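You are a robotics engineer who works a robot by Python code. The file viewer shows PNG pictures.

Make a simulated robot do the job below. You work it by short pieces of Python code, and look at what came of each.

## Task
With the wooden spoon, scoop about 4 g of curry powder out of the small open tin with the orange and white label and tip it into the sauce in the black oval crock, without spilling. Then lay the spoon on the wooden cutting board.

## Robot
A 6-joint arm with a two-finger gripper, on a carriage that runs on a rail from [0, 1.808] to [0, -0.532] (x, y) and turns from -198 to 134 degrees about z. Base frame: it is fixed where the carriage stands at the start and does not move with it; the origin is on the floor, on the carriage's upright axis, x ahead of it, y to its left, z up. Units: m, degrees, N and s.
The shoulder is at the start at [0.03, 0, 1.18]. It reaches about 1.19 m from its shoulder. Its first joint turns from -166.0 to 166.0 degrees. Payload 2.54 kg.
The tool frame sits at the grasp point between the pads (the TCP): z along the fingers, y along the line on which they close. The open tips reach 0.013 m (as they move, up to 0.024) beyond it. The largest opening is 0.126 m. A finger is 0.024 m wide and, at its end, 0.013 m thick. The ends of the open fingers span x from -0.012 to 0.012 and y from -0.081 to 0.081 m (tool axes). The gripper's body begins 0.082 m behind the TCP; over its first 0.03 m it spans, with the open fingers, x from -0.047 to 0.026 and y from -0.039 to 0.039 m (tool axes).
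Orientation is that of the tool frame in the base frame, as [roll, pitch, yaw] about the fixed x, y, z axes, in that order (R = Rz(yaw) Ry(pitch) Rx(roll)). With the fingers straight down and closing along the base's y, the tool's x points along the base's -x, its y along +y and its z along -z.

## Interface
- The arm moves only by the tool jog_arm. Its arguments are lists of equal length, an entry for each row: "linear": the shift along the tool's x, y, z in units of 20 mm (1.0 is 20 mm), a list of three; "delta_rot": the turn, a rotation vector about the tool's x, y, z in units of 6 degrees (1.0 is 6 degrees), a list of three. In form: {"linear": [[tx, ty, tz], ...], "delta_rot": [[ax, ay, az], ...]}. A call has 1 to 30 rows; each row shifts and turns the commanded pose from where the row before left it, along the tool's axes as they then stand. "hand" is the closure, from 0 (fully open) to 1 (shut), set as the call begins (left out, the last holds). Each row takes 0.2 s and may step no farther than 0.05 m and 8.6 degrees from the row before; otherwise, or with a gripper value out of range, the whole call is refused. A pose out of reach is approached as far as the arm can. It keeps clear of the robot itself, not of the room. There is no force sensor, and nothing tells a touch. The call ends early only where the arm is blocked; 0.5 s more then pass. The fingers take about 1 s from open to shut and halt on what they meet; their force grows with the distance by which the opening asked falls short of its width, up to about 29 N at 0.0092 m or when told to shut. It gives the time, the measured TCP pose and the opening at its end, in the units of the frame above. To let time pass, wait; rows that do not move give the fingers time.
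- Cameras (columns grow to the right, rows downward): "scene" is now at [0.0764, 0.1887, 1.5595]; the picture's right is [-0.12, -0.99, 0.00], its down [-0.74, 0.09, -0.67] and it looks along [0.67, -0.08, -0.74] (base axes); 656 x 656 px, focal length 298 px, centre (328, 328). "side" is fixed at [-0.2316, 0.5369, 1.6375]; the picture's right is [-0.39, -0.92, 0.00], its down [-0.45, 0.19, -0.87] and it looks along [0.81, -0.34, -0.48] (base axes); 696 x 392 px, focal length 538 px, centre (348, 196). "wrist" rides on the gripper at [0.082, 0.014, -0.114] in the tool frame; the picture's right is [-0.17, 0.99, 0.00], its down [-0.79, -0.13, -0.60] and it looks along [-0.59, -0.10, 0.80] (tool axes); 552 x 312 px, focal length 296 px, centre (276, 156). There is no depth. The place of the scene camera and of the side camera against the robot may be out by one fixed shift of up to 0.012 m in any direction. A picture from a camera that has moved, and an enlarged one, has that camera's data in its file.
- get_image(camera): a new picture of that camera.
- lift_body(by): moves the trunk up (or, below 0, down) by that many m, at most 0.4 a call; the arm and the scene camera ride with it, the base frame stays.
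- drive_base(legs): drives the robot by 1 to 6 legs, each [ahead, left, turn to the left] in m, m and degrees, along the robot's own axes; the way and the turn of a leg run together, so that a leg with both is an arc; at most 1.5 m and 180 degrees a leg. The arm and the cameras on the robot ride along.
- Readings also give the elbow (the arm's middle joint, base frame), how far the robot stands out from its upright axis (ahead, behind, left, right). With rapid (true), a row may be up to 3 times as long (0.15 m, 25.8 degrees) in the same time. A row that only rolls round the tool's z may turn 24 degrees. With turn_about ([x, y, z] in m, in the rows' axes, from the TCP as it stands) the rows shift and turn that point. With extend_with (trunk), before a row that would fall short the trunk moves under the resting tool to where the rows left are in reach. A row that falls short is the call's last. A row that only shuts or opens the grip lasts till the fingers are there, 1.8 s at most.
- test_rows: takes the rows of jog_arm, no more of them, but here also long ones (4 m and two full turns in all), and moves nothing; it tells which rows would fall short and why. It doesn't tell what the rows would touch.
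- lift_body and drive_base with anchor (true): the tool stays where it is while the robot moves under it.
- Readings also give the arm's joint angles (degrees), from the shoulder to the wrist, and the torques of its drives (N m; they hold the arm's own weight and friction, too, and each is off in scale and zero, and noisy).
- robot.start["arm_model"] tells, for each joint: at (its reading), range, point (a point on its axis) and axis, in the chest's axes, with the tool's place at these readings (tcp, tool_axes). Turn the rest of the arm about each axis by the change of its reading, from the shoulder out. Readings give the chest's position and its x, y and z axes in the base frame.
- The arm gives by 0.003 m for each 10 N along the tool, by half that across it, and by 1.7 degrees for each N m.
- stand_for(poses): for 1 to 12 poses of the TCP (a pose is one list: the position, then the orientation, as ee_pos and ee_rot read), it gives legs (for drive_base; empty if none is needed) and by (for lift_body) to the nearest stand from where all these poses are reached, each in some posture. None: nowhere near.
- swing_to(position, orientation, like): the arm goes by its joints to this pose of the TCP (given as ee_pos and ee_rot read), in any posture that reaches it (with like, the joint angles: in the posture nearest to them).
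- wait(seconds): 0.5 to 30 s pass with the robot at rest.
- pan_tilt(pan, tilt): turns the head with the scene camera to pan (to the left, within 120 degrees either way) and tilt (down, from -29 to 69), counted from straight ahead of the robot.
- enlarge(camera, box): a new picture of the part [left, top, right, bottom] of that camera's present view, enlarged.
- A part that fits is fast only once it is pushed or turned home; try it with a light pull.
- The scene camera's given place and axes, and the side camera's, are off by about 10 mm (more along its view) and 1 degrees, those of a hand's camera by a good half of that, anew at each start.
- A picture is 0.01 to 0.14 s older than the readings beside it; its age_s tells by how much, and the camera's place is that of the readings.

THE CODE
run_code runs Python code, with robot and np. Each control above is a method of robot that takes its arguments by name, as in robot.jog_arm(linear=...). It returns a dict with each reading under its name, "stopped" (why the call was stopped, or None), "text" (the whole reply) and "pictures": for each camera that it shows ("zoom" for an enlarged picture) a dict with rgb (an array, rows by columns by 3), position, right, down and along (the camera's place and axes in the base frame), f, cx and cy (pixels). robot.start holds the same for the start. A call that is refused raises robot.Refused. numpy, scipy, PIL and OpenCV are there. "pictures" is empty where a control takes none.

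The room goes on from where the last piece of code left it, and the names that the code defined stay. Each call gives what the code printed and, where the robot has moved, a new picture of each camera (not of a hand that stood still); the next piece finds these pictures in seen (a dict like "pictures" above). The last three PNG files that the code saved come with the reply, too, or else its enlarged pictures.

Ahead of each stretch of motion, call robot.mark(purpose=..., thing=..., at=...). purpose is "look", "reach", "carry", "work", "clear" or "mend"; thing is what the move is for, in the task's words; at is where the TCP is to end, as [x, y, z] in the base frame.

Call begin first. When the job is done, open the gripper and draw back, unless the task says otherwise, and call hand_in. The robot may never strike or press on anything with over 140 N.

Request:
begin()

```text
The code runs in /workdir/runs/start0.
t: 0.0
ee_pos: [0.413, 0.1388, 1.328]
ee_rot: [180.0, -0.1, 180.0]
finger_gap: 0.1247
joint angles: [-19.9, -13.3, 0.0, 97.3, 0.0, 90.0, 20.0]
joint torques: [1.52, -11.79, 1.36, -22.67, 0.12, -0.38, 0.24]
elbow: [-0.0678, -0.0351, 1.6148]
trunk travel left (down, up): [-0.4, 0.09]
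robot x, y, heading: [-0.0007, 0.0016, 0.0]
stands out: [0.461, 0.238, 2.038, 0.762]
chest position: [-0.0007, 0.0003, 1.18]
chest axes: [[1.0, 0.0, 0.0], [0.0, 1.0, 0.0], [0.0, 0.0, 1.0]]
head pan, tilt: [-6.7, 47.9]
at 0 s; pictures: scene, wrist, side
```

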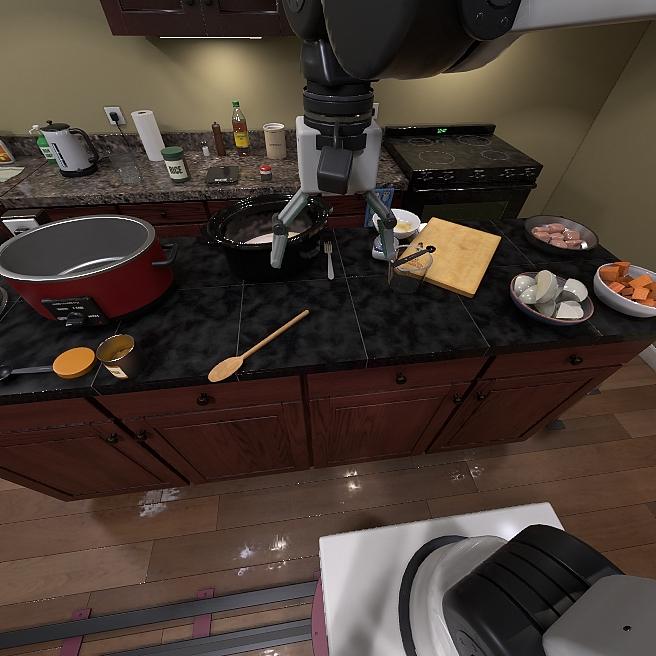

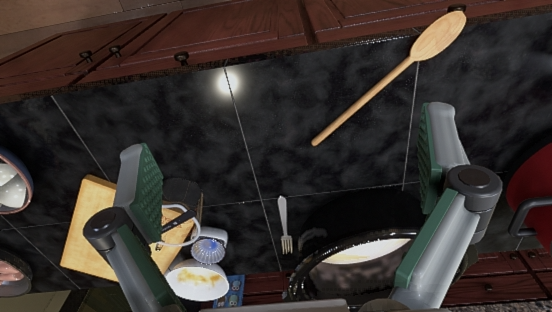

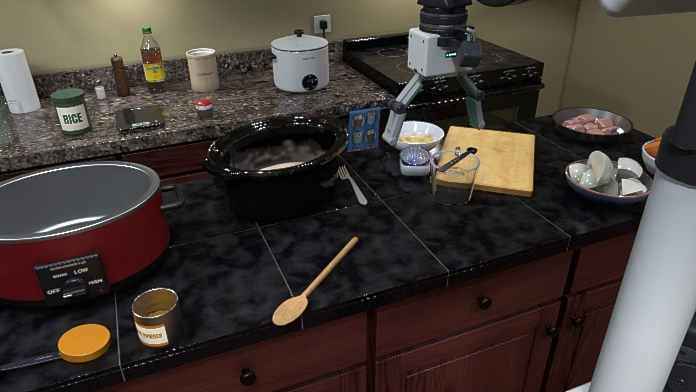

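```python
import json
print({k:v for k,v in robot.start.items() if k not in ('pictures','text')})
for c,p in robot.start['pictures'].items():
    print(c,{k:v for k,v in p.items() if k!='rgb'})
from PIL import Image
def save(p,name):
    Image.fromarray(np.asarray(p['rgb']).astype(np.uint8)).save(name)
Z={}
def zoom(cam,box,name):
    r=robot.enlarge(camera=cam,box=box)
    p=r['pictures']['zoom']; Z[name]=p; save(p,name+'.png')
    print(name,p['rgb'].shape,{k:v for k,v in p.items() if k!='rgb'})
    return p
zoom('side',[115,270,205,360],'side_tin')
zoom('scene',[70,310,160,400],'scene_tin')
zoom('side',[260,220,380,340],'side_spoon')
```

```text
{'stopped': None, 't': 0.0, 'ee_pos': [0.413, 0.1388, 1.328], 'ee_rot': [180.0, -0.1, 180.0], 'finger_gap': 0.1247, 'joint angles': [-19.9, -13.3, 0.0, 97.3, 0.0, 90.0, 20.0], 'joint torques': [1.52, -11.79, 1.36, -22.67, 0.12, -0.38, 0.24], 'elbow': [-0.0678, -0.0351, 1.6148], 'trunk travel left (down, up)': [-0.4, 0.09], 'robot x, y, heading': [-0.0007, 0.0016, 0.0], 'stands out': [0.461, 0.238, 2.038, 0.762], 'chest position': [-0.0007, 0.0003, 1.18], 'chest axes': [[1.0, 0.0, 0.0], [0.0, 1.0, 0.0], [0.0, 0.0, 1.0]], 'head pan, tilt': [-6.7, 47.9], 'arm_model': {'at': [-19.95, -13.27, 0.0, 97.27, -0.01, 89.99, 19.95], 'range': [[-164.0, 164.0], [-52.0, 84.0], [0.0, 0.0], [28.0, 167.0], [-164.0, 164.0], [-115.0, 115.0], [-172.0, 172.0]], 'point': [[0.03, 0.0, -0.178], [0.03, 0.0, 0.0], [0.001, -0.0105, 0.1306], [-0.0665, -0.035, 0.4353], [0.3184, 0.1047, 0.383], [0.4124, 0.1388, 0.383], [0.4124, 0.1388, 0.318]], 'axis': [[0.0, 0.0, -1.0], [0.0, 0.0, 0.0], [0.0, 0.0, 0.0], [0.0, 0.0, 0.0], [0.94, 0.3412, 0.0], [-0.3412, 0.94, -0.0001], [0.0001, -0.0001, -1.0]], 'slides': [False, False, False, False, False, False, False], 'tcp':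 [0.4124, 0.1388, 0.1473], 'tool_axes': [[-1.0, 0.0001, -0.0001], [0.0001, 1.0, -0.0001], [0.0001, -0.0001, -1.0]]}}
scene {'position': array([0.0764, 0.1887, 1.5595]), 'right': array([-0.1161, -0.9932,  0.    ]), 'down': array([-0.7369,  0.0862, -0.6704]), 'along': array([ 0.6659, -0.0779, -0.742 ]), 'f': 298.2, 'cx': 328.0, 'cy': 328.0, 'age_s': 0.079}
wrist {'position': array([0.3291, 0.1528, 1.4417]), 'right': array([1.660e-01, 9.861e-01, 5.000e-04]), 'down': array([ 0.7901, -0.1334,  0.5983]), 'along': array([ 0.59  , -0.0989, -0.8013]), 'f': 295.8, 'cx': 276.0, 'cy': 156.0, 'age_s': 0.067}
side {'position': array([-0.2316,  0.5369,  1.6375]), 'right': array([-0.3878, -0.9217,  0.    ]), 'down': array([-0.4466,  0.1879, -0.8748]), 'along': array([ 0.8064, -0.3392, -0.4845]), 'f': 538.5, 'cx': 348.0, 'cy': 196.0, 'age_s': 0.097}
side_tin (392, 696, 3) {'position': array([-0.2316,  0.5369,  1.6375]), 'right': array([-0.3878, -0.9217,  0.    ]), 'down': array([-0.4466,  0.1879, -0.8748]), 'along': array([ 0.8064, -0.3392, -0.4845]), 'f': 2345.5, 'cx': 1166.8, 'cy': -322.3, 'age_s': 0.097}
scene_tin (656, 656, 3) {'position': array([0.0764, 0.1887, 1.5595]), 'right': array([-0.1161, -0.9932,  0.    ]), 'down': array([-0.7369,  0.0862, -0.6704]), 'along': array([ 0.6659, -0.0779, -0.742 ]), 'f': 2173.8, 'cx': 1880.5, 'cy': 131.2, 'age_s': 0.079}
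side_spoon (392, 696, 3) {'position': array([-0.2316,  0.5369,  1.6375]), 'right': array([-0.3878, -0.9217,  0.    ]), 'down': array([-0.4466,  0.1879, -0.8748]), 'along': array([ 0.8064, -0.3392, -0.4845]), 'f': 1759.1, 'cx': 439.5, 'cy': -78.4, 'age_s': 0.097}
at 0 s; pictures: side_tin.png, scene_tin.png, side_spoon.png
```

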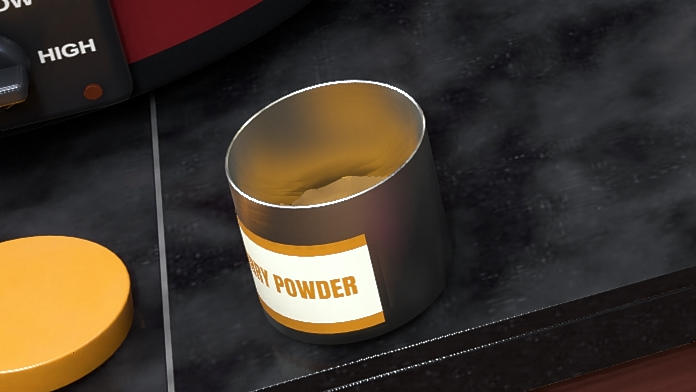

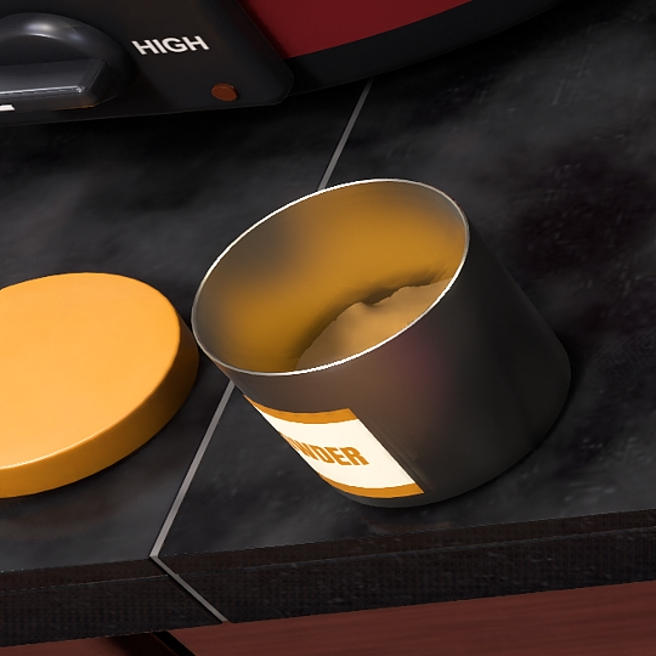

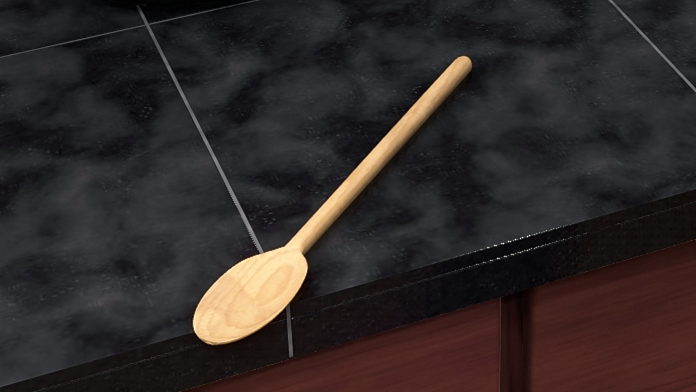

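```python
zoom('scene',[200,290,320,410],'scene_spoon')
zoom('wrist',[300,0,480,155],'wrist_spoon')
zoom('side',[195,100,385,230],'side_crock')
```

```text
scene_spoon (656, 656, 3) {'position': array([0.0764, 0.1887, 1.5595]), 'right': array([-0.1161, -0.9932,  0.    ]), 'down': array([-0.7369,  0.0862, -0.6704]), 'along': array([ 0.6659, -0.0779, -0.742 ]), 'f': 1630.4, 'cx': 699.7, 'cy': 207.7, 'age_s': 0.079}
wrist_spoon (312, 552, 3) {'position': array([0.3291, 0.1528, 1.4417]), 'right': array([1.660e-01, 9.861e-01, 5.000e-04]), 'down': array([ 0.7901, -0.1334,  0.5983]), 'along': array([ 0.59  , -0.0989, -0.8013]), 'f': 595.4, 'cx': 46.5, 'cy': 314.0, 'age_s': 0.067}
side_crock (392, 696, 3) {'position': array([-0.2316,  0.5369,  1.6375]), 'right': array([-0.3878, -0.9217,  0.    ]), 'down': array([-0.4466,  0.1879, -0.8748]), 'along': array([ 0.8064, -0.3392, -0.4845]), 'f': 1623.8, 'cx': 522.9, 'cy': 289.5, 'age_s': 0.097}
at 0 s; pictures: scene_spoon.png, wrist_spoon.png, side_crock.png
```

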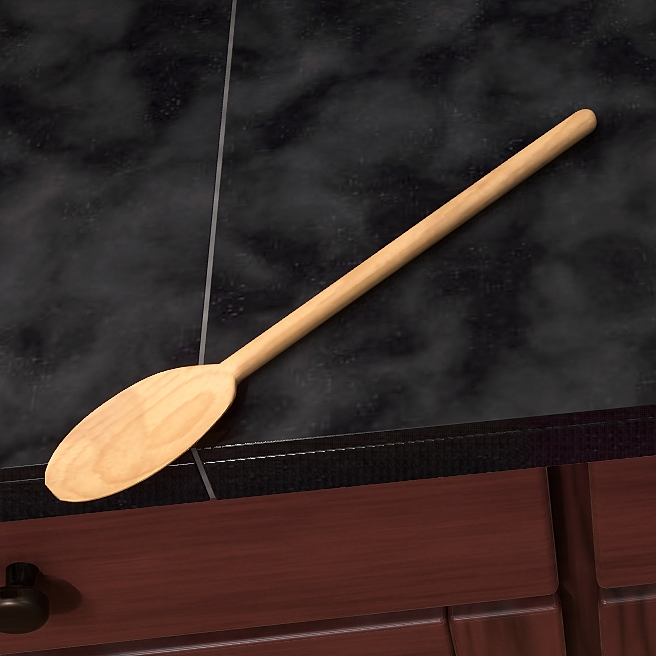

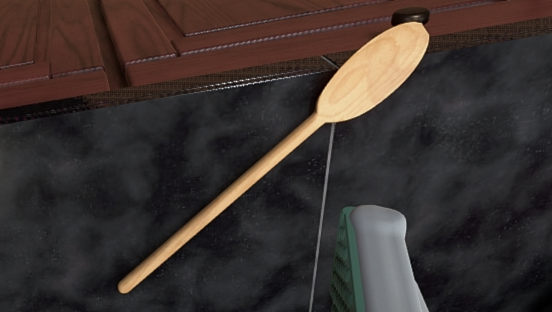

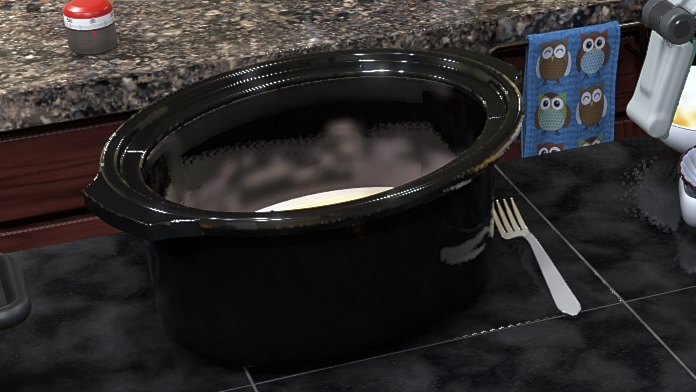

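```python
zoom('scene',[190,170,350,330],'scene_crock')
zoom('scene',[360,180,520,340],'scene_board')
zoom('side',[385,110,565,220],'side_board')
```

```text
scene_crock (656, 656, 3) {'position': array([0.0764, 0.1887, 1.5595]), 'right': array([-0.1161, -0.9932,  0.    ]), 'down': array([-0.7369,  0.0862, -0.6704]), 'along': array([ 0.6659, -0.0779, -0.742 ]), 'f': 1222.8, 'cx': 565.8, 'cy': 647.8, 'age_s': 0.079}
scene_board (656, 656, 3) {'position': array([0.0764, 0.1887, 1.5595]), 'right': array([-0.1161, -0.9932,  0.    ]), 'down': array([-0.7369,  0.0862, -0.6704]), 'along': array([ 0.6659, -0.0779, -0.742 ]), 'f': 1222.8, 'cx': -131.2, 'cy': 606.8, 'age_s': 0.079}
side_board (392, 696, 3) {'position': array([-0.2316,  0.5369,  1.6375]), 'right': array([-0.3878, -0.9217,  0.    ]), 'down': array([-0.4466,  0.1879, -0.8748]), 'along': array([ 0.8064, -0.3392, -0.4845]), 'f': 1919.0, 'cx': -104.6, 'cy': 306.5, 'age_s': 0.097}
at 0 s; pictures: scene_crock.png, scene_board.png, side_board.png
```

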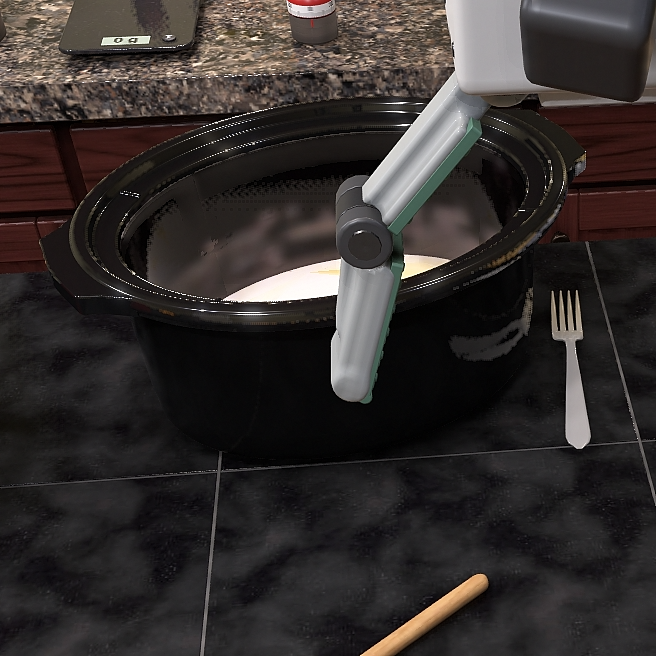

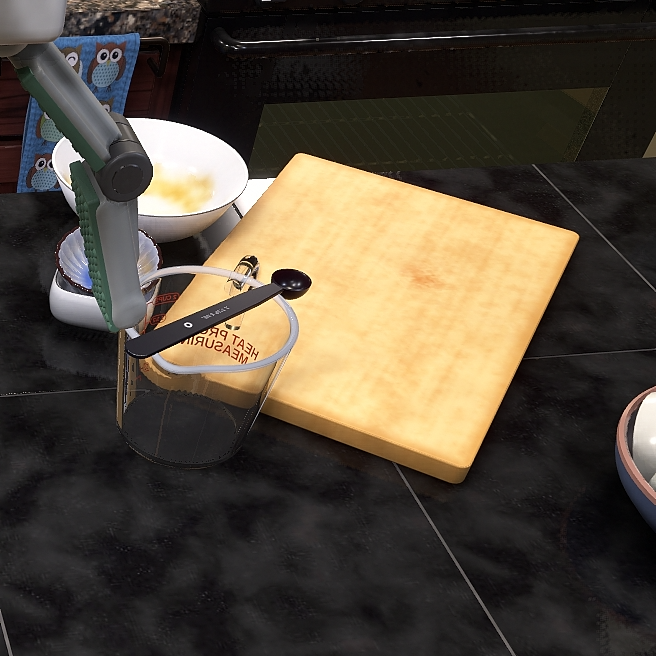

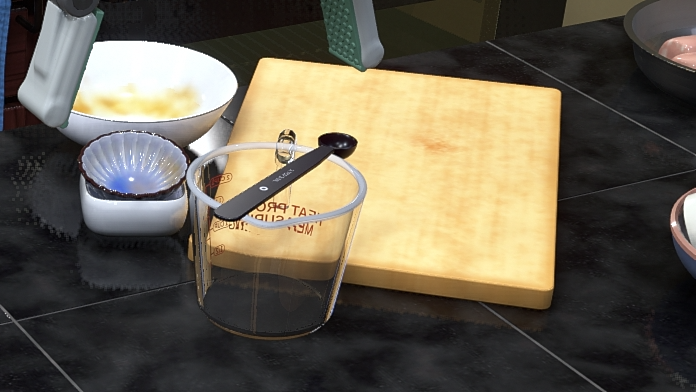

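```python
from scipy.spatial.transform import Rotation as Rot
from scipy.optimize import least_squares
import cv2
def ray(p,u,v):
    d=np.array(p['along'])+(u-p['cx'])/p['f']*np.array(p['right'])+(v-p['cy'])/p['f']*np.array(p['down'])
    return np.array(p['position']),d/np.linalg.norm(d)
def proj(p,X):
    d=np.asarray(X)-np.array(p['position'])
    z=d@np.array(p['along'])
    return np.stack([p['cx']+p['f']*(d@np.array(p['right']))/z,p['cy']+p['f']*(d@np.array(p['down']))/z],-1)
def tri(obs):
    A=np.zeros((3,3));b=np.zeros(3);rs=[]
    for p,u,v in obs:
        o,d=ray(p,u,v);M=np.eye(3)-np.outer(d,d);A+=M;b+=M@o;rs.append((o,M))
    X=np.linalg.solve(A,b)
    return X,[np.linalg.norm(M@(X-o)) for o,M in rs]
def onz(p,u,v,z):
    o,d=ray(p,u,v);return o+d*(z-o[2])/d[2]
np.set_printoptions(precision=4,suppress=True,linewidth=150)
W0=robot.start['pictures']['wrist'];S0=robot.start['pictures']['scene'];D0=robot.start['pictures']['side']
pts={'hend':[(Z['scene_spoon'],593,117),(Z['side_spoon'],466,61),(Z['wrist_spoon'],121,289)],
'tip':[(Z['scene_spoon'],51,491),(Z['side_spoon'],204,341),(Z['wrist_spoon'],424,27)],
'neck':[(Z['scene_spoon'],228,368),(Z['side_spoon'],297,249),(Z['wrist_spoon'],319,116)],
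'x1':[(Z['scene_crock'],220,470),(Z['side_crock'],252,383),(W0,403,184)],
'x2':[(Z['scene_crock'],640,441),(Z['side_crock'],622,301),(W0,262,200)],
'fork':[(Z['scene_crock'],579,448),(Z['side_crock'],574,316),(W0,281,196)],
'b1':[(Z['scene_board'],298,153),(Z['side_board'],261,58)],
'b2':[(Z['scene_board'],579,234),(Z['side_board'],561,90)],
'b3':[(Z['scene_board'],466,469),(Z['side_board'],552,292),(W0,84,177)],
}
for k,o in pts.items():
    print(k,tri(o), tri(o[:2])[0], tri([o[0],o[-1]])[0], tri(o[1:])[0] if len(o)>2 else '')
zoom('wrist',[230,160,430,312],'wrist_crock')
zoom('wrist',[40,150,260,312],'wrist_board')
zoom('wrist',[170,20,340,130],'wrist_edge')
```

```text
hend (array([0.6111, 0.1696, 1.0319]), [np.float64(0.005812542183313681), np.float64(0.005371985302062079), np.float64(0.004130703798104006)]) [0.5946 0.1743 1.0436] [0.6308 0.1717 1.0115] [0.6155 0.1656 1.0274]
tip (array([0.4476, 0.3887, 1.0152]), [np.float64(0.010349458798829892), np.float64(0.006368717890853961), np.float64(0.006478217812053537)]) [0.4292 0.3892 1.0339] [0.463  0.4054 0.9861] [0.4512 0.3837 1.0111]
neck (array([0.4938, 0.3235, 1.021 ]), [np.float64(0.010191786408239367), np.float64(0.007553128420690029), np.float64(0.006190397620122411)]) [0.4738 0.3258 1.0392] [0.5125 0.3362 0.9932] [0.4974 0.3184 1.0163]
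x1 (array([0.7469, 0.3375, 1.0201]), [np.float64(0.010158236588083519), np.float64(0.002894988702346477), np.float64(0.007576831581879421)]) [0.7238 0.3411 1.0372] [0.7923 0.3532 0.9803] [0.7538 0.3329 1.0131]
x2 (array([0.7161, 0.0613, 1.0447]), [np.float64(0.0028077432204122663), np.float64(0.003986638453724909), np.float64(0.002111537987441586)]) [0.7076 0.0641 1.0495] [0.7208 0.0616 1.0427] [0.7203 0.0582 1.0405]
fork (array([0.717 , 0.0999, 1.0405]), [np.float64(0.005313505991423028), np.float64(0.004141970344292234), np.float64(0.003086361333819737)]) [0.7056 0.1046 1.0478] [0.7128 0.1016 1.0467] [0.7239 0.095  1.0334]
b1 (array([ 0.8888, -0.2265,  1.1124]), [np.float64(0.0011388648165583627), np.float64(0.0011388648165584943)]) [ 0.8888 -0.2265  1.1124] [ 0.8888 -0.2265  1.1124] 
b2 (array([ 0.7092, -0.3416,  1.1403]), [np.float64(0.006188949680949278), np.float64(0.006188949680949564)]) [ 0.7092 -0.3416  1.1403] [ 0.7092 -0.3416  1.1403] 
b3 (array([ 0.6086, -0.2556,  1.0447]), [np.float64(0.0031451432094811685), np.float64(0.01677749941045507), np.float64(0.014099265040915085)]) [ 0.5627 -0.2227  1.0834] [ 0.631  -0.2682  1.021 ] [ 0.6136 -0.2638  1.0384]
wrist_crock (312, 552, 3) {'position': array([0.3291, 0.1528, 1.4417]), 'right': array([0.166 , 0.9861, 0.0005]), 'down': array([ 0.7901, -0.1334,  0.5983]), 'along': array([ 0.59  , -0.0989, -0.8013]), 'f': 607.1, 'cx': 165.2, 'cy': -8.2, 'age_s': 0.067}
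wrist_board (312, 552, 3) {'position': array([0.3291, 0.1528, 1.4417]), 'right': array([0.166 , 0.9861, 0.0005]), 'down': array([ 0.7901, -0.1334,  0.5983]), 'along': array([ 0.59  , -0.0989, -0.8013]), 'f': 569.6, 'cx': 518.7, 'cy': 11.6, 'age_s': 0.067}
wrist_edge (312, 552, 3) {'position': array([0.3291, 0.1528, 1.4417]), 'right': array([0.166 , 0.9861, 0.0005]), 'down': array([ 0.7901, -0.1334,  0.5983]), 'along': array([ 0.59  , -0.0989, -0.8013]), 'f': 838.9, 'cx': 335.6, 'cy': 385.7, 'age_s': 0.067}
at 0 s; pictures: wrist_crock.png, wrist_board.png, wrist_edge.png
```

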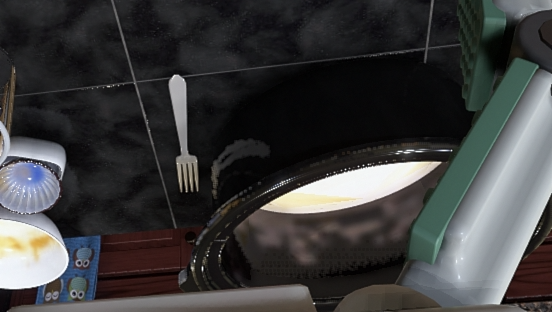

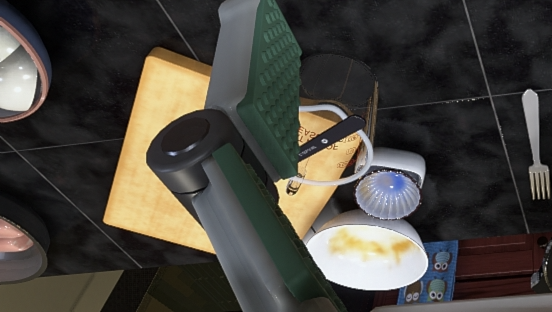

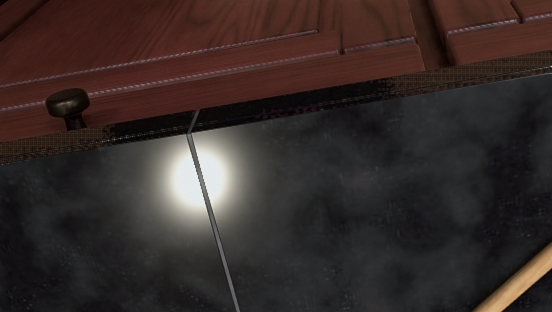

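```python
zoom('scene',[330,250,520,390],'scene_t1')
zoom('side',[420,170,600,300],'side_t1')
zoom('wrist',[0,60,180,200],'wrist_t1')
```

```text
scene_t1 (656, 656, 3) {'position': array([0.0764, 0.1887, 1.5595]), 'right': array([-0.1161, -0.9932,  0.    ]), 'down': array([-0.7369,  0.0862, -0.6704]), 'along': array([ 0.6659, -0.0779, -0.742 ]), 'f': 1029.7, 'cx': -6.9, 'cy': 355.6, 'age_s': 0.079}
side_t1 (392, 696, 3) {'position': array([-0.2316,  0.5369,  1.6375]), 'right': array([-0.3878, -0.9217,  0.    ]), 'down': array([-0.4466,  0.1879, -0.8748]), 'along': array([ 0.8064, -0.3392, -0.4845]), 'f': 1623.8, 'cx': -140.5, 'cy': 78.4, 'age_s': 0.097}
wrist_t1 (312, 552, 3) {'position': array([0.3291, 0.1528, 1.4417]), 'right': array([0.166 , 0.9861, 0.0005]), 'down': array([ 0.7901, -0.1334,  0.5983]), 'along': array([ 0.59  , -0.0989, -0.8013]), 'f': 659.1, 'cx': 615.1, 'cy': 213.9, 'age_s': 0.067}
at 0 s; pictures: scene_t1.png, side_t1.png, wrist_t1.png
```

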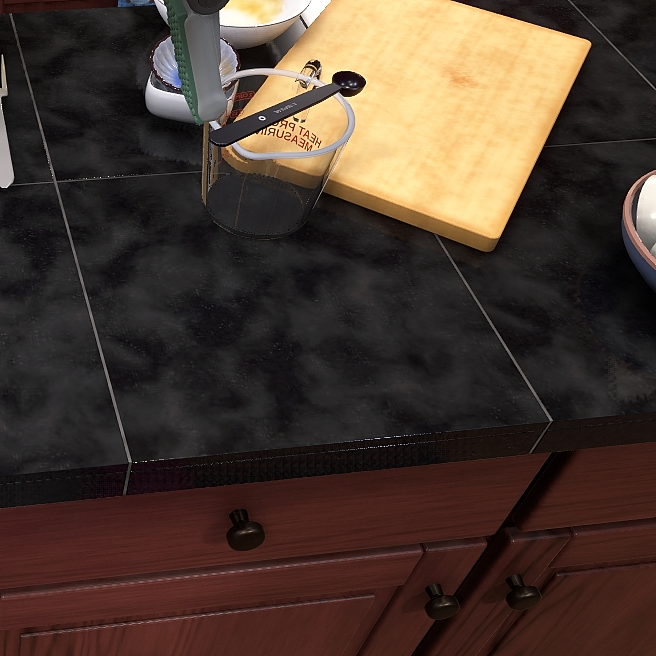

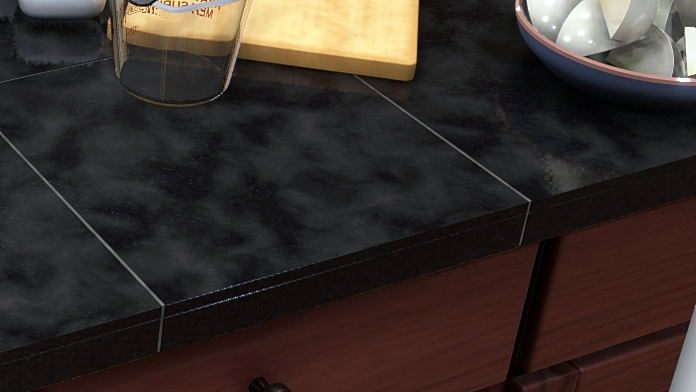

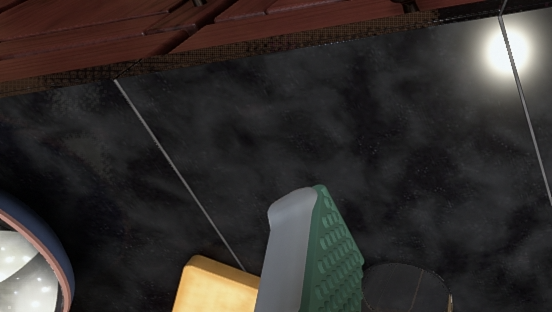

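```python
zoom('scene',[260,140,410,290],'scene_g')
zoom('side',[360,30,520,160],'side_g')
zoom('side',[60,190,330,392],'side_t2')
```

```text
scene_g (656, 656, 3) {'position': array([0.0764, 0.1887, 1.5595]), 'right': array([-0.1161, -0.9932,  0.    ]), 'down': array([-0.7369,  0.0862, -0.6704]), 'along': array([ 0.6659, -0.0779, -0.742 ]), 'f': 1304.3, 'cx': 297.4, 'cy': 822.2, 'age_s': 0.079}
side_g (392, 696, 3) {'position': array([-0.2316,  0.5369,  1.6375]), 'right': array([-0.3878, -0.9217,  0.    ]), 'down': array([-0.4466,  0.1879, -0.8748]), 'along': array([ 0.8064, -0.3392, -0.4845]), 'f': 1623.8, 'cx': 70.6, 'cy': 500.6, 'age_s': 0.097}
side_t2 (392, 696, 3) {'position': array([-0.2316,  0.5369,  1.6375]), 'right': array([-0.3878, -0.9217,  0.    ]), 'down': array([-0.4466,  0.1879, -0.8748]), 'along': array([ 0.8064, -0.3392, -0.4845]), 'f': 1045.0, 'cx': 644.9, 'cy': 11.6, 'age_s': 0.097}
at 0 s; pictures: scene_g.png, side_g.png, side_t2.png
```

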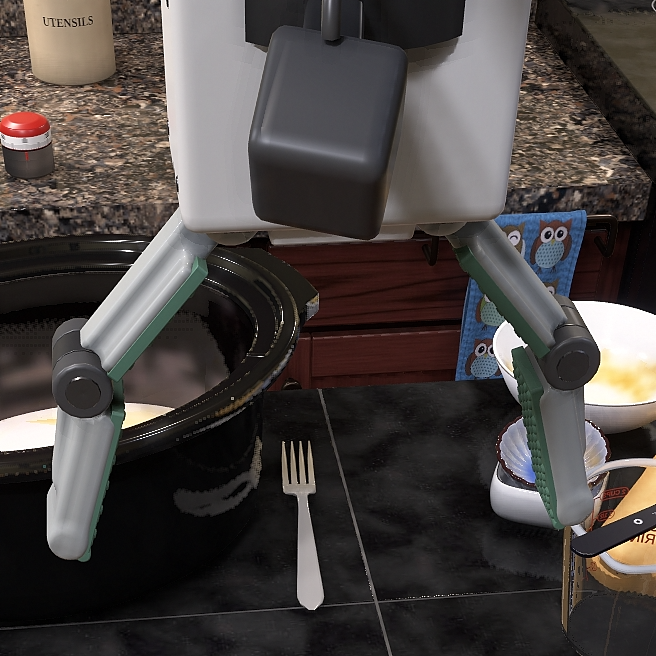

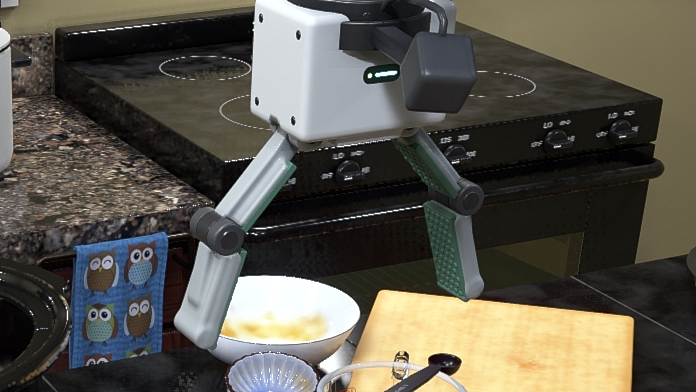

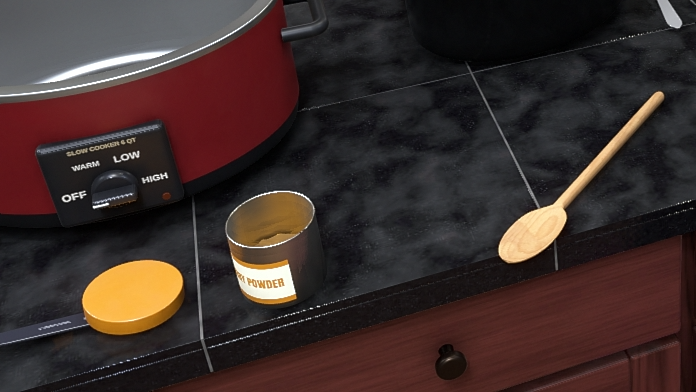

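```python
def camname(p):
    return None
def corr(p,c):
    # c: 3 shift (camera axes) + 3 rotvec (camera axes)
    Rm=np.stack([p['right'],p['down'],p['along']],1)
    q=dict(p);q['position']=np.array(p['position'])+Rm@c[:3]
    R2=Rm@Rot.from_rotvec(c[3:]).as_matrix()
    q['right'],q['down'],q['along']=R2[:,0],R2[:,1],R2[:,2]
    return q
Z['wrist_0']=W0;Z['scene_0']=S0;Z['side_0']=D0
OBS={
'E0':[('scene_tin',153,556),('side_t2',202,341)],
'E1':[('scene_spoon',194,450),('side_spoon',289,309),('wrist_spoon',337,68)],
'E2':[('scene_t1',130,462),('side_t1',163,304),('wrist_edge',189,133)],
'E3':[('scene_t1',551,420),('side_t1',529,201),('wrist_t1',115,80)],
'X1':[('scene_crock',220,470),('side_t2',471,72),('wrist_crock',428,49)],
'X2':[('scene_g',376,601),('side_crock',622,301),('wrist_crock',137,83)],
'F2':[('scene_g',320,389),('wrist_crock',175,229),('side_crock',497,166)],
'F4':[('scene_board',532,164),('side_board',487,41),('wrist_board',143,267)],
'KL':[('scene_g',81,391),('side_g',231,240),('wrist_0',474,177)],
'KR':[('scene_g',573,364),('side_g',472,198),('wrist_0',104,221)],
'hend':[('scene_spoon',589,120),('side_spoon',463,64),('wrist_spoon',125,286)],
'tip':[('scene_spoon',51,491),('side_spoon',204,341),('wrist_spoon',424,27)],
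'fork':[('scene_g',311,610),('side_crock',574,316),('wrist_crock',176,74)],
'b2':[('scene_board',579,234),('side_board',561,90),('wrist_board',103,222)],
'b3':[('scene_board',466,469),('side_board',552,292),('wrist_board',148,55)],
}
FLAT=['E0','E1','E2','E3','X1','X2','F2','F4']
names=list(OBS)
X0=np.array([tri([(Z[n],u,v) for n,u,v in OBS[k]])[0] for k in names])
ci={'scene':0,'side':1,'wrist':2}
def res(x,show=False):
    C=x[:18].reshape(3,6);zc=x[18];P=dict(zip(names,x[19:].reshape(-1,3)))
    r=[]
    for k in names:
        for n,u,v in OBS[k]:
            p=corr(Z[n],C[ci[n.split('_')[0]]])
            e=(proj(p,P[k])-[u,v])
            if show: print(k,n,e.round(1))
            r+=list(e/(1.5 if k in FLAT else 2.5))
    for k in FLAT: r.append((P[k][2]-zc)/0.0003)
    for a,b in [('E0','E1'),('E1','E2'),('E2','E3'),('X1','X2'),('F2','F4')]: r.append((P[a][0]-P[b][0])/0.002)
    for a,b in [('E1','X1'),('E2','X2'),('X2','F2')]: r.append((P[a][1]-P[b][1])/0.002)
    r.append((P['KL'][1]+P['KR'][1]-2*0.1388)/0.001)
    r.append((P['KL'][0]-P['KR'][0])/0.001);r.append((P['KL'][2]-P['KR'][2])/0.001)
    r.append((P['KL'][0]-(0.413-0.015))/0.003)
    for i,(sp,sr) in enumerate([(0.008,0.012),(0.008,0.012),(0.004,0.008)]):
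        r+=list(C[i,:3]/(sp*np.array([1,1,1.5])))+list(C[i,3:]/sr)
    return np.array(r)
x0=np.r_[np.zeros(18),1.03,X0.ravel()]
s=least_squares(res,x0,x_scale=0.01)
res(s.x,True)
C=s.x[:18].reshape(3,6);print(C[:,:3],np.degrees(C[:,3:]),s.x[18],s.cost)
cov=np.linalg.inv(s.jac.T@s.jac);print('sd z',np.sqrt(cov[18,18]))
for k,P in zip(names,s.x[19:].reshape(-1,3)): print(k,P)
```

```text
E0 scene_tin [0.4 0.4]
E0 side_t2 [-1.1 -0. ]
E1 scene_spoon [0.1 0.2]
E1 side_spoon [ 0.1 -2.3]
E1 wrist_spoon [ 1.4 -0.6]
E2 scene_t1 [-0.3  0.1]
E2 side_t1 [0.3 1.7]
E2 wrist_edge [0.  0.7]
E3 scene_t1 [-0.3  0.3]
E3 side_t1 [ 0.9 -0.2]
E3 wrist_t1 [0.6 0.2]
X1 scene_crock [-0.7 -0.3]
X1 side_t2 [0.2 0.5]
X1 wrist_crock [-1.5 -0.3]
X2 scene_g [-0.7 -1.1]
X2 side_crock [1.  0.4]
X2 wrist_crock [-0.9 -0.1]
F2 scene_g [1.1 0.6]
F2 wrist_crock [ 0.6 -1.9]
F2 side_crock [-1.3 -1.2]
F4 scene_board [0.3 0.1]
F4 side_board [-0.5  0.6]
F4 wrist_board [-0.4  1.3]
KL scene_g [1.1 0.1]
KL side_g [-1.6 -0.6]
KL wrist_0 [ 0.3 -0.6]
KR scene_g [-0.4 -0.9]
KR side_g [-1.2  1.4]
KR wrist_0 [-1.6 -0.6]
hend scene_spoon [-2.1 -0.5]
hend side_spoon [1.5 1. ]
hend wrist_spoon [-2.1  1. ]
tip scene_spoon [-0.7 -0. ]
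tip side_spoon [1.8 1.1]
tip wrist_spoon [1.  1.8]
fork scene_g [ 0.4 -0.1]
fork side_crock [0.3 0.3]
fork wrist_crock [0.9 0.2]
b2 scene_board [0.3 0.5]
b2 side_board [-0.3 -0.3]
b2 wrist_board [0.  0.1]
b3 scene_board [0.5 0.5]
b3 side_board [-0.2 -0.5]
b3 wrist_board [ 0.6 -0.1]
[[-0.0015  0.0012  0.0107]
 [-0.005  -0.002  -0.0004]
 [-0.0023 -0.0015 -0.0042]] [[-0.4038  0.7252  0.0413]
 [-0.8895 -0.5749  0.4677]
 [-0.1785 -0.0767 -0.1021]] 0.9792962670258685 14.22182354019612
sd z 0.008054345308919901
E0 [0.4795 0.6521 0.9793]
E1 [0.4788 0.345  0.9792]
E2 [0.4799 0.0404 0.9794]
E3 [ 0.4802 -0.2639  0.9793]
X1 [0.786  0.3459 0.9793]
X2 [0.7856 0.0413 0.9793]
F2 [1.0641 0.0407 0.9793]
F4 [ 1.0637 -0.5633  0.9793]
KL [0.3988 0.2048 1.3703]
KR [0.3989 0.0728 1.3702]
hend [0.6458 0.1689 0.9852]
tip [0.4585 0.397  0.9902]
fork [0.7801 0.0867 0.9792]
b2 [ 0.9143 -0.5198  0.9992]
b3 [ 0.6502 -0.2975  0.9948]
at 0 s; pictures: none, as the robot has not moved
```

```python
CC={'scene':C[0].copy(),'side':C[1].copy(),'wrist':C[2].copy()}
def zc_(n): return corr(Z[n],CC[n.split('_')[0]])
ZC=0.9797
rim={'scene_tin':[(192,320),(205,283),(240,240),(290,204),(340,185),(385,180),(430,189),(460,212),(469,243),(455,280),(420,317),(370,350),(320,369),(275,375),(230,367),(200,346)],
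'side_tin':[(226,168),(235,139),(262,110),(305,88),(352,81),(395,89),(420,108),(425,130),(412,159),(380,185),(340,202),(298,207),(255,201),(233,186)]}
# refine to the bright rim
def refine(name,pts):
    im=Z[name]['rgb'].astype(float).min(2);c=np.mean(pts,0);out=[]
    from scipy.ndimage import map_coordinates
    for q in pts:
        q=np.array(q,float);d=(q-c)/np.linalg.norm(q-c);ts=np.linspace(-5,5,41)
        v=map_coordinates(im,[q[1]+ts*d[1],q[0]+ts*d[0]],order=1);out.append(q+ts[v.argmax()]*d+0.5)
    return out
rim={k:refine(k,v) for k,v in rim.items()}
def rr(x):
    r=[]
    for n,ps in rim.items():
        for u,v in ps:
            X=onz(zc_(n),u,v,x[2]);r.append(np.hypot(X[0]-x[0],X[1]-x[1])-x[3])
    return np.array(r)
t=least_squares(rr,[0.52,0.6,1.05,0.037]);print(t.x,np.std(t.fun))
TIN=t.x.copy()
def draw(n,curves,out,p=None,col=(0,255,0)):
    p=p or zc_(n);im=np.ascontiguousarray(p['rgb']).astype(np.uint8).copy()
    for cv in curves:
        q=proj(p,np.array(cv))-0.5
        cv2.polylines(im,[np.round(q*16).astype(np.int32)],False,col,1,cv2.LINE_AA,4)
    Image.fromarray(im).save(out)
def circ(x,y,z,r):
    a=np.linspace(0,2*np.pi,73);return np.stack([x+r*np.cos(a),y+r*np.sin(a),z+0*a],1)
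for n in rim: draw(n,[circ(*TIN),circ(TIN[0],TIN[1],ZC,TIN[3]),circ(TIN[0],TIN[1],ZC+0.03,TIN[3])],'o_'+n+'.png')
```

```text
[0.5216 0.5797 1.0516 0.0354] 0.0004337716785124315
at 0 s; pictures: o_scene_tin.png, o_side_tin.png
```

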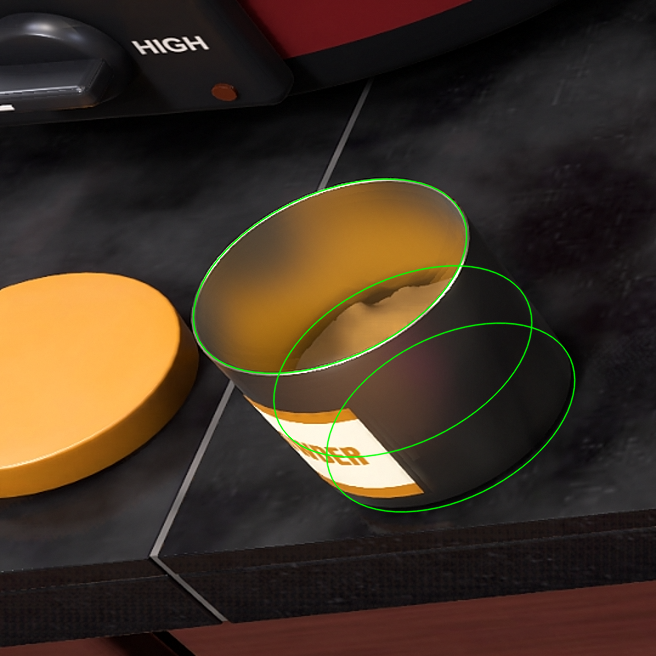

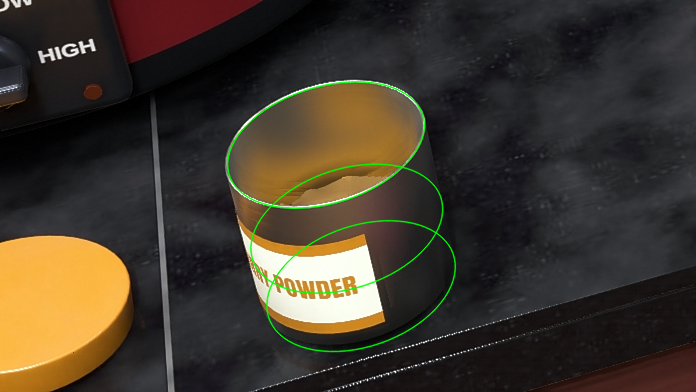

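```python
zoom('scene',[202,345,252,395],'scene_bowl')
zoom('side',[262,284,322,332],'side_bowl')
zoom('wrist',[395,5,485,70],'wrist_bowl')
```

```text
scene_bowl (656, 656, 3) {'position': array([0.0764, 0.1887, 1.5595]), 'right': array([-0.1161, -0.9932,  0.    ]), 'down': array([-0.7369,  0.0862, -0.6704]), 'along': array([ 0.6659, -0.0779, -0.742 ]), 'f': 3912.9, 'cx': 1653.1, 'cy': -223.0, 'age_s': 0.079}
side_bowl (392, 696, 3) {'position': array([-0.2316,  0.5369,  1.6375]), 'right': array([-0.3878, -0.9217,  0.    ]), 'down': array([-0.4466,  0.1879, -0.8748]), 'along': array([ 0.8064, -0.3392, -0.4845]), 'f': 4397.8, 'cx': 805.3, 'cy': -718.7, 'age_s': 0.097}
wrist_bowl (312, 552, 3) {'position': array([0.3291, 0.1528, 1.4417]), 'right': array([0.166 , 0.9861, 0.0005]), 'down': array([ 0.7901, -0.1334,  0.5983]), 'along': array([ 0.59  , -0.0989, -0.8013]), 'f': 1419.7, 'cx': -511.2, 'cy': 724.8, 'age_s': 0.067}
at 0 s; pictures: scene_bowl.png, side_bowl.png, wrist_bowl.png
```

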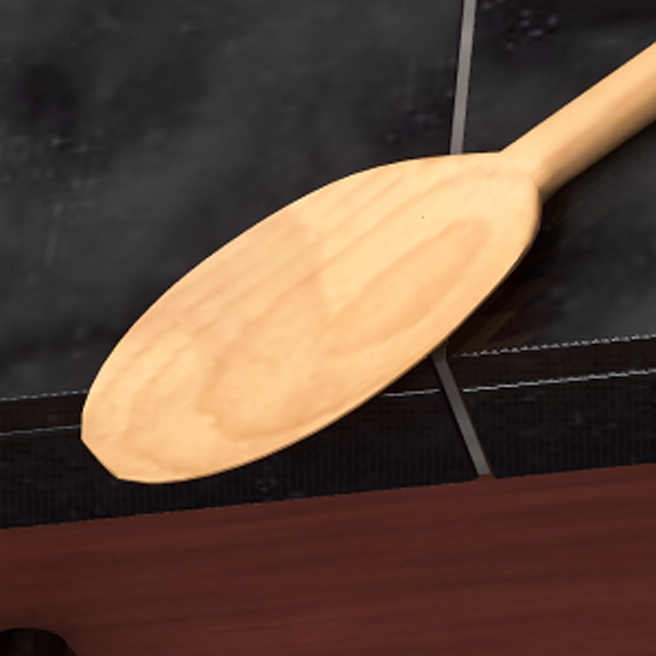

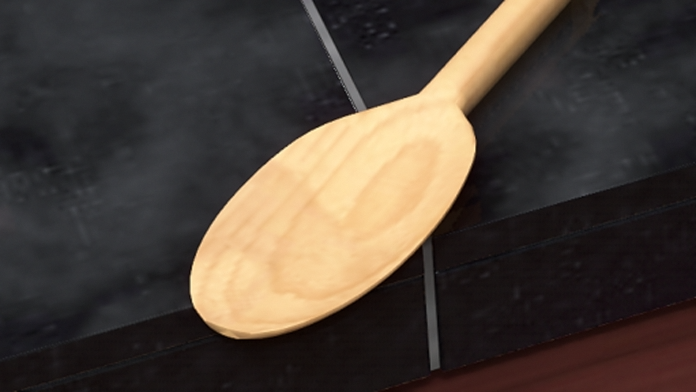

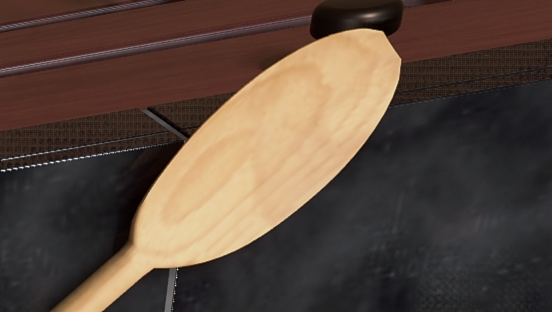

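```python
def T(obs): return tri([(zc_(n),u,v) for n,u,v in obs])
tA=T([('scene_bowl',82,436),('side_bowl',193,307),('wrist_bowl',401,60)])
tB=T([('scene_bowl',118,476),('side_bowl',219,331),('wrist_bowl',383,31)])
nA=T([('scene_bowl',501,152),('side_bowl',419,94),('wrist_bowl',154,268)])
nB=T([('scene_bowl',538,190),('side_bowl',460,109),('wrist_bowl',132,240)])
for q in (tA,tB,nA,nB): print(q[0],np.round(q[1],4))
def contour(n,thr=150):
    im=Z[n]['rgb'];m=(im[...,0]>thr)&(im[...,0].astype(int)-im[...,2]>30)
    cs,_=cv2.findContours(m.astype(np.uint8),cv2.RETR_EXTERNAL,cv2.CHAIN_APPROX_NONE)
    return max(cs,key=len)[:,0,:]+0.5
tip=(tA[0]+tB[0])/2;hend=np.array([0.6458,0.1689,0.9852])
ax=(tip-hend);ax[2]=0;ax/=np.linalg.norm(ax);lat=np.array([-ax[1],ax[0],0])
print('tip',tip,'dir',np.degrees(np.arctan2(ax[1],ax[0])))
import matplotlib;matplotlib.use('Agg');import matplotlib.pyplot as plt
fig,axs=plt.subplots(2,1,figsize=(14,9))
for n in ['scene_bowl','side_bowl','wrist_bowl']:
    P=np.array([onz(zc_(n),u,v,tip[2]) for u,v in contour(n)])-tip
    axs[0].plot(P@ax*1e3,P@lat*1e3,label=n)
for n in ['scene_spoon','side_spoon','wrist_spoon']:
    P=np.array([onz(zc_(n),u,v,0.9857) for u,v in contour(n,90)])-tip
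    axs[1].plot(P@ax*1e3,P@lat*1e3,label=n)
for a in axs:a.set_aspect('equal');a.grid();a.legend()
plt.tight_layout();plt.savefig('sp.png',dpi=80)
for nm,uv in dict(b1=(298,153),b2=(579,234),b3=(466,469)).items(): print(nm,onz(zc_('scene_board'),*uv,0.998))
print('b4',onz(zc_('side_board'),188,243,0.998))
print('cup',T([('scene_board',291,283),('side_board',338,143)]), T([('scene_board',188,325),('side_board',264,188),('wrist_board',325,141)]))
print('crock handles',T([('scene_crock',40,242),('side_crock',84,190)]),T([('scene_crock',75,297),('side_crock',152,225)]))
for uv in [(70,230),(100,178),(200,125),(350,97),(480,100),(560,150),(568,190),(520,245),(400,300),(250,315),(130,300)]:
    print(uv,onz(zc_('scene_crock'),*uv,1.12))
```

```text
[0.4631 0.4    0.9924] [0.0017 0.0023 0.0006]
[0.4561 0.3952 0.9893] [0.0022 0.0036 0.0018]
[0.5146 0.3351 0.9901] [0.0007 0.0002 0.0007]
[0.5049 0.328  0.9904] [0.0004 0.0008 0.0003]
tip [0.4596 0.3976 0.9908] dir 129.15413075736856
Traceback (most recent call last):
  File "code10", line 15, in <module>
    import matplotlib;matplotlib.use('Agg');import matplotlib.pyplot as plt
    ^^^^^^^^^^^^^^^^^
ModuleNotFoundError: No module named 'matplotlib'
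at 0 s; pictures: none, as the robot has not moved
```

```python
for n in ['scene_bowl','side_bowl','wrist_bowl']:
    P=np.array([onz(zc_(n),u,v,0.9905) for u,v in contour(n)])-tip
    a=P@ax*1e3;b=P@lat*1e3
    print(n,'max',a.max().round(1),[(s0,b[abs(a-s0)<0.7].min().round(1),b[abs(a-s0)<0.7].max().round(1)) for s0 in (-3,-10,-20,-30,-42,-55,-65,-75,-82)].__repr__().replace('np.float64',''))
for n in ['scene_spoon','side_spoon','wrist_spoon']:
    P=np.array([onz(zc_(n),u,v,0.9857) for u,v in contour(n,70)])-tip
    a=P@ax*1e3;b=P@lat*1e3
    print(n,a.min().round(1),[(s0,b[abs(a-s0)<1.5].min().round(1),b[abs(a-s0)<1.5].max().round(1)) for s0 in (-100,-130,-160,-190,-220,-250,-280)].__repr__().replace('np.float64',''))
for nm,uv in dict(b1=(298,153),b2=(579,234),b3=(466,469)).items(): print(nm,onz(zc_('scene_board'),*uv,0.998))
print('b4',onz(zc_('side_board'),188,243,0.998))
print('cup',T([('scene_board',291,283),('side_board',338,143)]), T([('scene_board',188,325),('side_board',264,188),('wrist_board',325,141)]))
print('crock handles',T([('scene_crock',40,242),('side_crock',84,190)]),T([('scene_crock',75,297),('side_crock',152,225)]))
crk={'scene_crock':[(70,232),(100,178),(200,125),(350,97),(480,101),(560,150),(568,190),(520,243),(400,295),(250,315),(130,298)],
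'side_crock':[(100,160),(125,117),(220,72),(350,48),(450,49),(510,72),(524,105),(495,155),(400,198),(280,220),(180,220)]}
def cr(x):
    r=[]
    for n,ps in crk.items():
        for u,v in ps:
            X=onz(zc_(n),u,v,x[2])[:2]-x[:2];c,s_=np.cos(x[5]),np.sin(x[5])
            r.append((np.hypot((c*X[0]+s_*X[1])/x[3],(-s_*X[0]+c*X[1])/x[4])-1)*0.14)
    return np.array(r)
t=least_squares(cr,[0.87,0.25,1.12,0.13,0.17,0.2]);print(t.x,np.degrees(t.x[5]),np.std(t.fun));CROCK=t.x
```

```text
scene_bowl max 0.1 [(-3, (-8.0), (12.7)), (-10, (-13.3), (17.9)), (-20, (-17.2), (21.8)), (-30, (-19.2), (24.0)), (-42, (-19.6), (24.4)), (-55, (-18.4), (23.3)), (-65, (-15.3), (21.1)), (-75, (-9.0), (17.7)), (-82, (-3.0), (10.9))]
side_bowl max 0.7 [(-3, (-8.3), (10.5)), (-10, (-14.2), (16.1)), (-20, (-18.2), (20.7)), (-30, (-20.2), (22.9)), (-42, (-20.5), (23.8)), (-55, (-19.2), (23.2)), (-65, (-16.1), (21.2)), (-75, (-9.1), (17.3)), (-82, (-4.2), (9.8))]
wrist_bowl max 0.4 [(-3, (-9.4), (12.1)), (-10, (-14.8), (17.2)), (-20, (-18.8), (21.3)), (-30, (-20.9), (23.1)), (-42, (-21.4), (23.4)), (-55, (-20.4), (22.2)), (-65, (-17.6), (19.9)), (-75, (-11.8), (16.1)), (-82, (-5.5), (9.9))]
Traceback (most recent call last):
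  File "code11", line 9, in <module>
    print(n,a.min().round(1),[(s0,b[abs(a-s0)<1.5].min().round(1),b[abs(a-s0)<1.5].max().round(1)) for s0 in (-100,-130,-160,-190,-220,-250,-280)].__repr__().replace('np.float64',''))
                                  ~~~~~~~~~~~~~~~~~~~~^^
ValueError: zero-size array to reduction operation minimum which has no identity
at 0 s; pictures: none, as the robot has not moved
```

```python
for n in ['scene_spoon','side_spoon','wrist_spoon']:
    P=np.array([onz(zc_(n),u,v,0.9857) for u,v in contour(n,110)])-tip
    a=P@ax*1e3;b=P@lat*1e3
    print(n,a.min().round(1),[(s0,b[abs(a-s0)<1.5].min().round(1),b[abs(a-s0)<1.5].max().round(1)) for s0 in (-100,-130,-160,-190,-220,-250,-280) if (abs(a-s0)<1.5).any()].__repr__().replace('np.float64',''))
for nm,uv in dict(b1=(298,153),b2=(579,234),b3=(466,469)).items(): print(nm,onz(zc_('scene_board'),*uv,0.998))
print('b4',onz(zc_('side_board'),188,243,0.998))
print('cup',T([('scene_board',291,283),('side_board',338,143)]), T([('scene_board',188,325),('side_board',264,188),('wrist_board',325,141)]))
print('crock handles',T([('scene_crock',40,242),('side_crock',84,190)]),T([('scene_crock',75,297),('side_crock',152,225)]))
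crk={'scene_crock':[(70,232),(100,178),(200,125),(350,97),(480,101),(560,150),(568,190),(520,243),(400,295),(250,315),(130,298)],
'side_crock':[(100,160),(125,117),(220,72),(350,48),(450,49),(510,72),(524,105),(495,155),(400,198),(280,220),(180,220)]}
def cr(x):
    r=[]
    for n,ps in crk.items():
        for u,v in ps:
            X=onz(zc_(n),u,v,x[2])[:2]-x[:2];c,s_=np.cos(x[5]),np.sin(x[5])
            r.append((np.hypot((c*X[0]+s_*X[1])/x[3],(-s_*X[0]+c*X[1])/x[4])-1)*0.14)
    return np.array(r)
t=least_squares(cr,[0.87,0.25,1.12,0.13,0.17,0.2]);print(t.x,np.degrees(t.x[5]),np.std(t.fun));CROCK=t.x
```

```text
scene_spoon -300.3 [(-100, (-5.9), (6.9)), (-130, (-6.1), (6.3)), (-160, (-6.3), (6.2)), (-190, (-6.6), (6.1)), (-220, (-6.8), (6.2)), (-250, (-7.0), (5.9)), (-280, (-7.1), (5.7))]
side_spoon -303.6 [(-100, (-6.6), (5.8)), (-130, (-6.6), (5.7)), (-160, (-7.0), (5.5)), (-190, (-7.1), (5.2)), (-220, (-7.6), (4.9)), (-250, (-7.8), (5.0)), (-280, (-7.9), (4.6))]
wrist_spoon -299.9 [(-100, (-6.6), (5.7)), (-130, (-6.4), (5.0)), (-160, (-6.6), (5.0)), (-190, (-7.2), (4.5)), (-220, (-7.3), (4.8)), (-250, (-7.7), (3.9)), (-280, (-7.5), (4.4))]
b1 [ 1.0739 -0.3343  0.998 ]
b2 [ 0.9167 -0.5214  0.998 ]
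b3 [ 0.6475 -0.2945  0.998 ]
b4 [ 0.8056 -0.1046  0.998 ]
cup (array([ 0.7577, -0.1885,  1.08  ]), [np.float64(0.000603371375951795), np.float64(0.0006033713759517277)]) (array([ 0.7159, -0.1033,  1.0821]), [np.float64(0.00040442877781335894), np.float64(0.00034210824607473246), np.float64(0.0001380667291761989)])
crock handles (array([0.8545, 0.4371, 1.1261]), [np.float64(0.0014221212475750615), np.float64(0.0014221212475751604)]) (array([0.7801, 0.4036, 1.1278]), [np.float64(7.202357077591716e-05), np.float64(7.202357077623794e-05)])
[0.8996 0.2492 1.1259 0.1434 0.1783 0.4291] 24.588309516426914 0.0020094882947285448
at 0 s; pictures: none, as the robot has not moved
```

```python
from scipy.spatial.transform import Slerp
def Rof(rpy): return Rot.from_euler('xyz',rpy,degrees=True).as_matrix()
def rpy(Rm): return Rot.from_matrix(Rm).as_euler('xyz',degrees=True)
last=dict(robot.start)
def cur(): return np.array(last['ee_pos']),Rof(last['ee_rot'])
def rows_of(poses,start=None):
    p,Rm=start or cur();L=[];D=[]
    for q,Q in poses:
        L.append((Rm.T@(q-p)/0.02).tolist());D.append((np.degrees(Rot.from_matrix(Rm.T@Q).as_rotvec())/6).tolist());p,Rm=q,Q
    return L,D
def spoonR(yaw,pitch,roll=0):
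    # columns s (to the tip), l (left), n (bowl's opening); pitch>0 tip down
    return Rot.from_euler('ZYX',[yaw,pitch,roll],degrees=True).as_matrix()
def toolinspoon(a):
    a=np.radians(a);return np.array([[-np.cos(a),0,-np.sin(a)],[0,1,0],[np.sin(a),0,-np.cos(a)]]).T
A_T=7.0
G_R=toolinspoon(A_T);G_p=np.array([-0.170,0,0.008])
def tool_from_spoon(tp,Rs): return np.asarray(tp)+Rs@G_p,Rs@G_R
def rel(pose,y,h):
    Rz=Rot.from_euler('z',-h,degrees=True).as_matrix()
    return Rz@(pose[0]-[0,y,0]),Rz@pose[1]
def test(poses):
    L,D=rows_of(poses)
    r=robot.test_rows(linear=L,delta_rot=D);return r['text']
P_level=tool_from_spoon([0.5216,0.613,1.07],spoonR(90,0))
P_45=tool_from_spoon([0.5216,0.61,1.0],spoonR(90,45))
P_steep=tool_from_spoon([0.5216,0.575,0.99],spoonR(90,72))
for y,h in [(0,0),(0.25,0),(0.45,0),(0.65,0),(0.7,-15),(0.7,-30)]:
    print(y,h,test([rel(P,y,h) for P in (P_level,P_45,P_steep)]))
```

```text
0 0 would fall short: row 1, 2, 3 (row 1: the arm would meet the robot's body; short by 0.173 m and 38.0 degrees; no clear posture reaches the last pose from here; it does with the tool turned by [21.0, -9.0, 19.0] degrees about the base axes; with extend_with the robot looks for a place from which the rows are in reach)
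0.25 0 would fall short: row 3 (row 3: joint 5 at its end (1 is at the shoulder); short by 0.038 m and 22.0 degrees; no clear posture reaches the last pose from here; it does with the tool turned by [0.0, -13.0, 27.0] degrees about the base axes; with extend_with the robot looks for a place from which the rows are in reach)
0.45 0 would fall short: row 3 (row 3: joint 5 at its end (1 is at the shoulder); short by 0.007 m and 4.0 degrees; no clear posture reaches the last pose from here; it does with the tool turned by [0.0, -6.0, 14.0] degrees about the base axes; with extend_with the robot looks for a place from which the rows are in reach)
0.65 0 every row is in reach
0.7 -15 every row is in reach
0.7 -30 would fall short: row 3 (row 3: the arm would meet the robot's body; short by 0.021 m and 14.0 degrees; the last pose is in reach with the trunk moved by 0.05 m; with extend_with the robot looks for a place from which the rows are in reach)
at 0 s; pictures: scene, wrist, side
```

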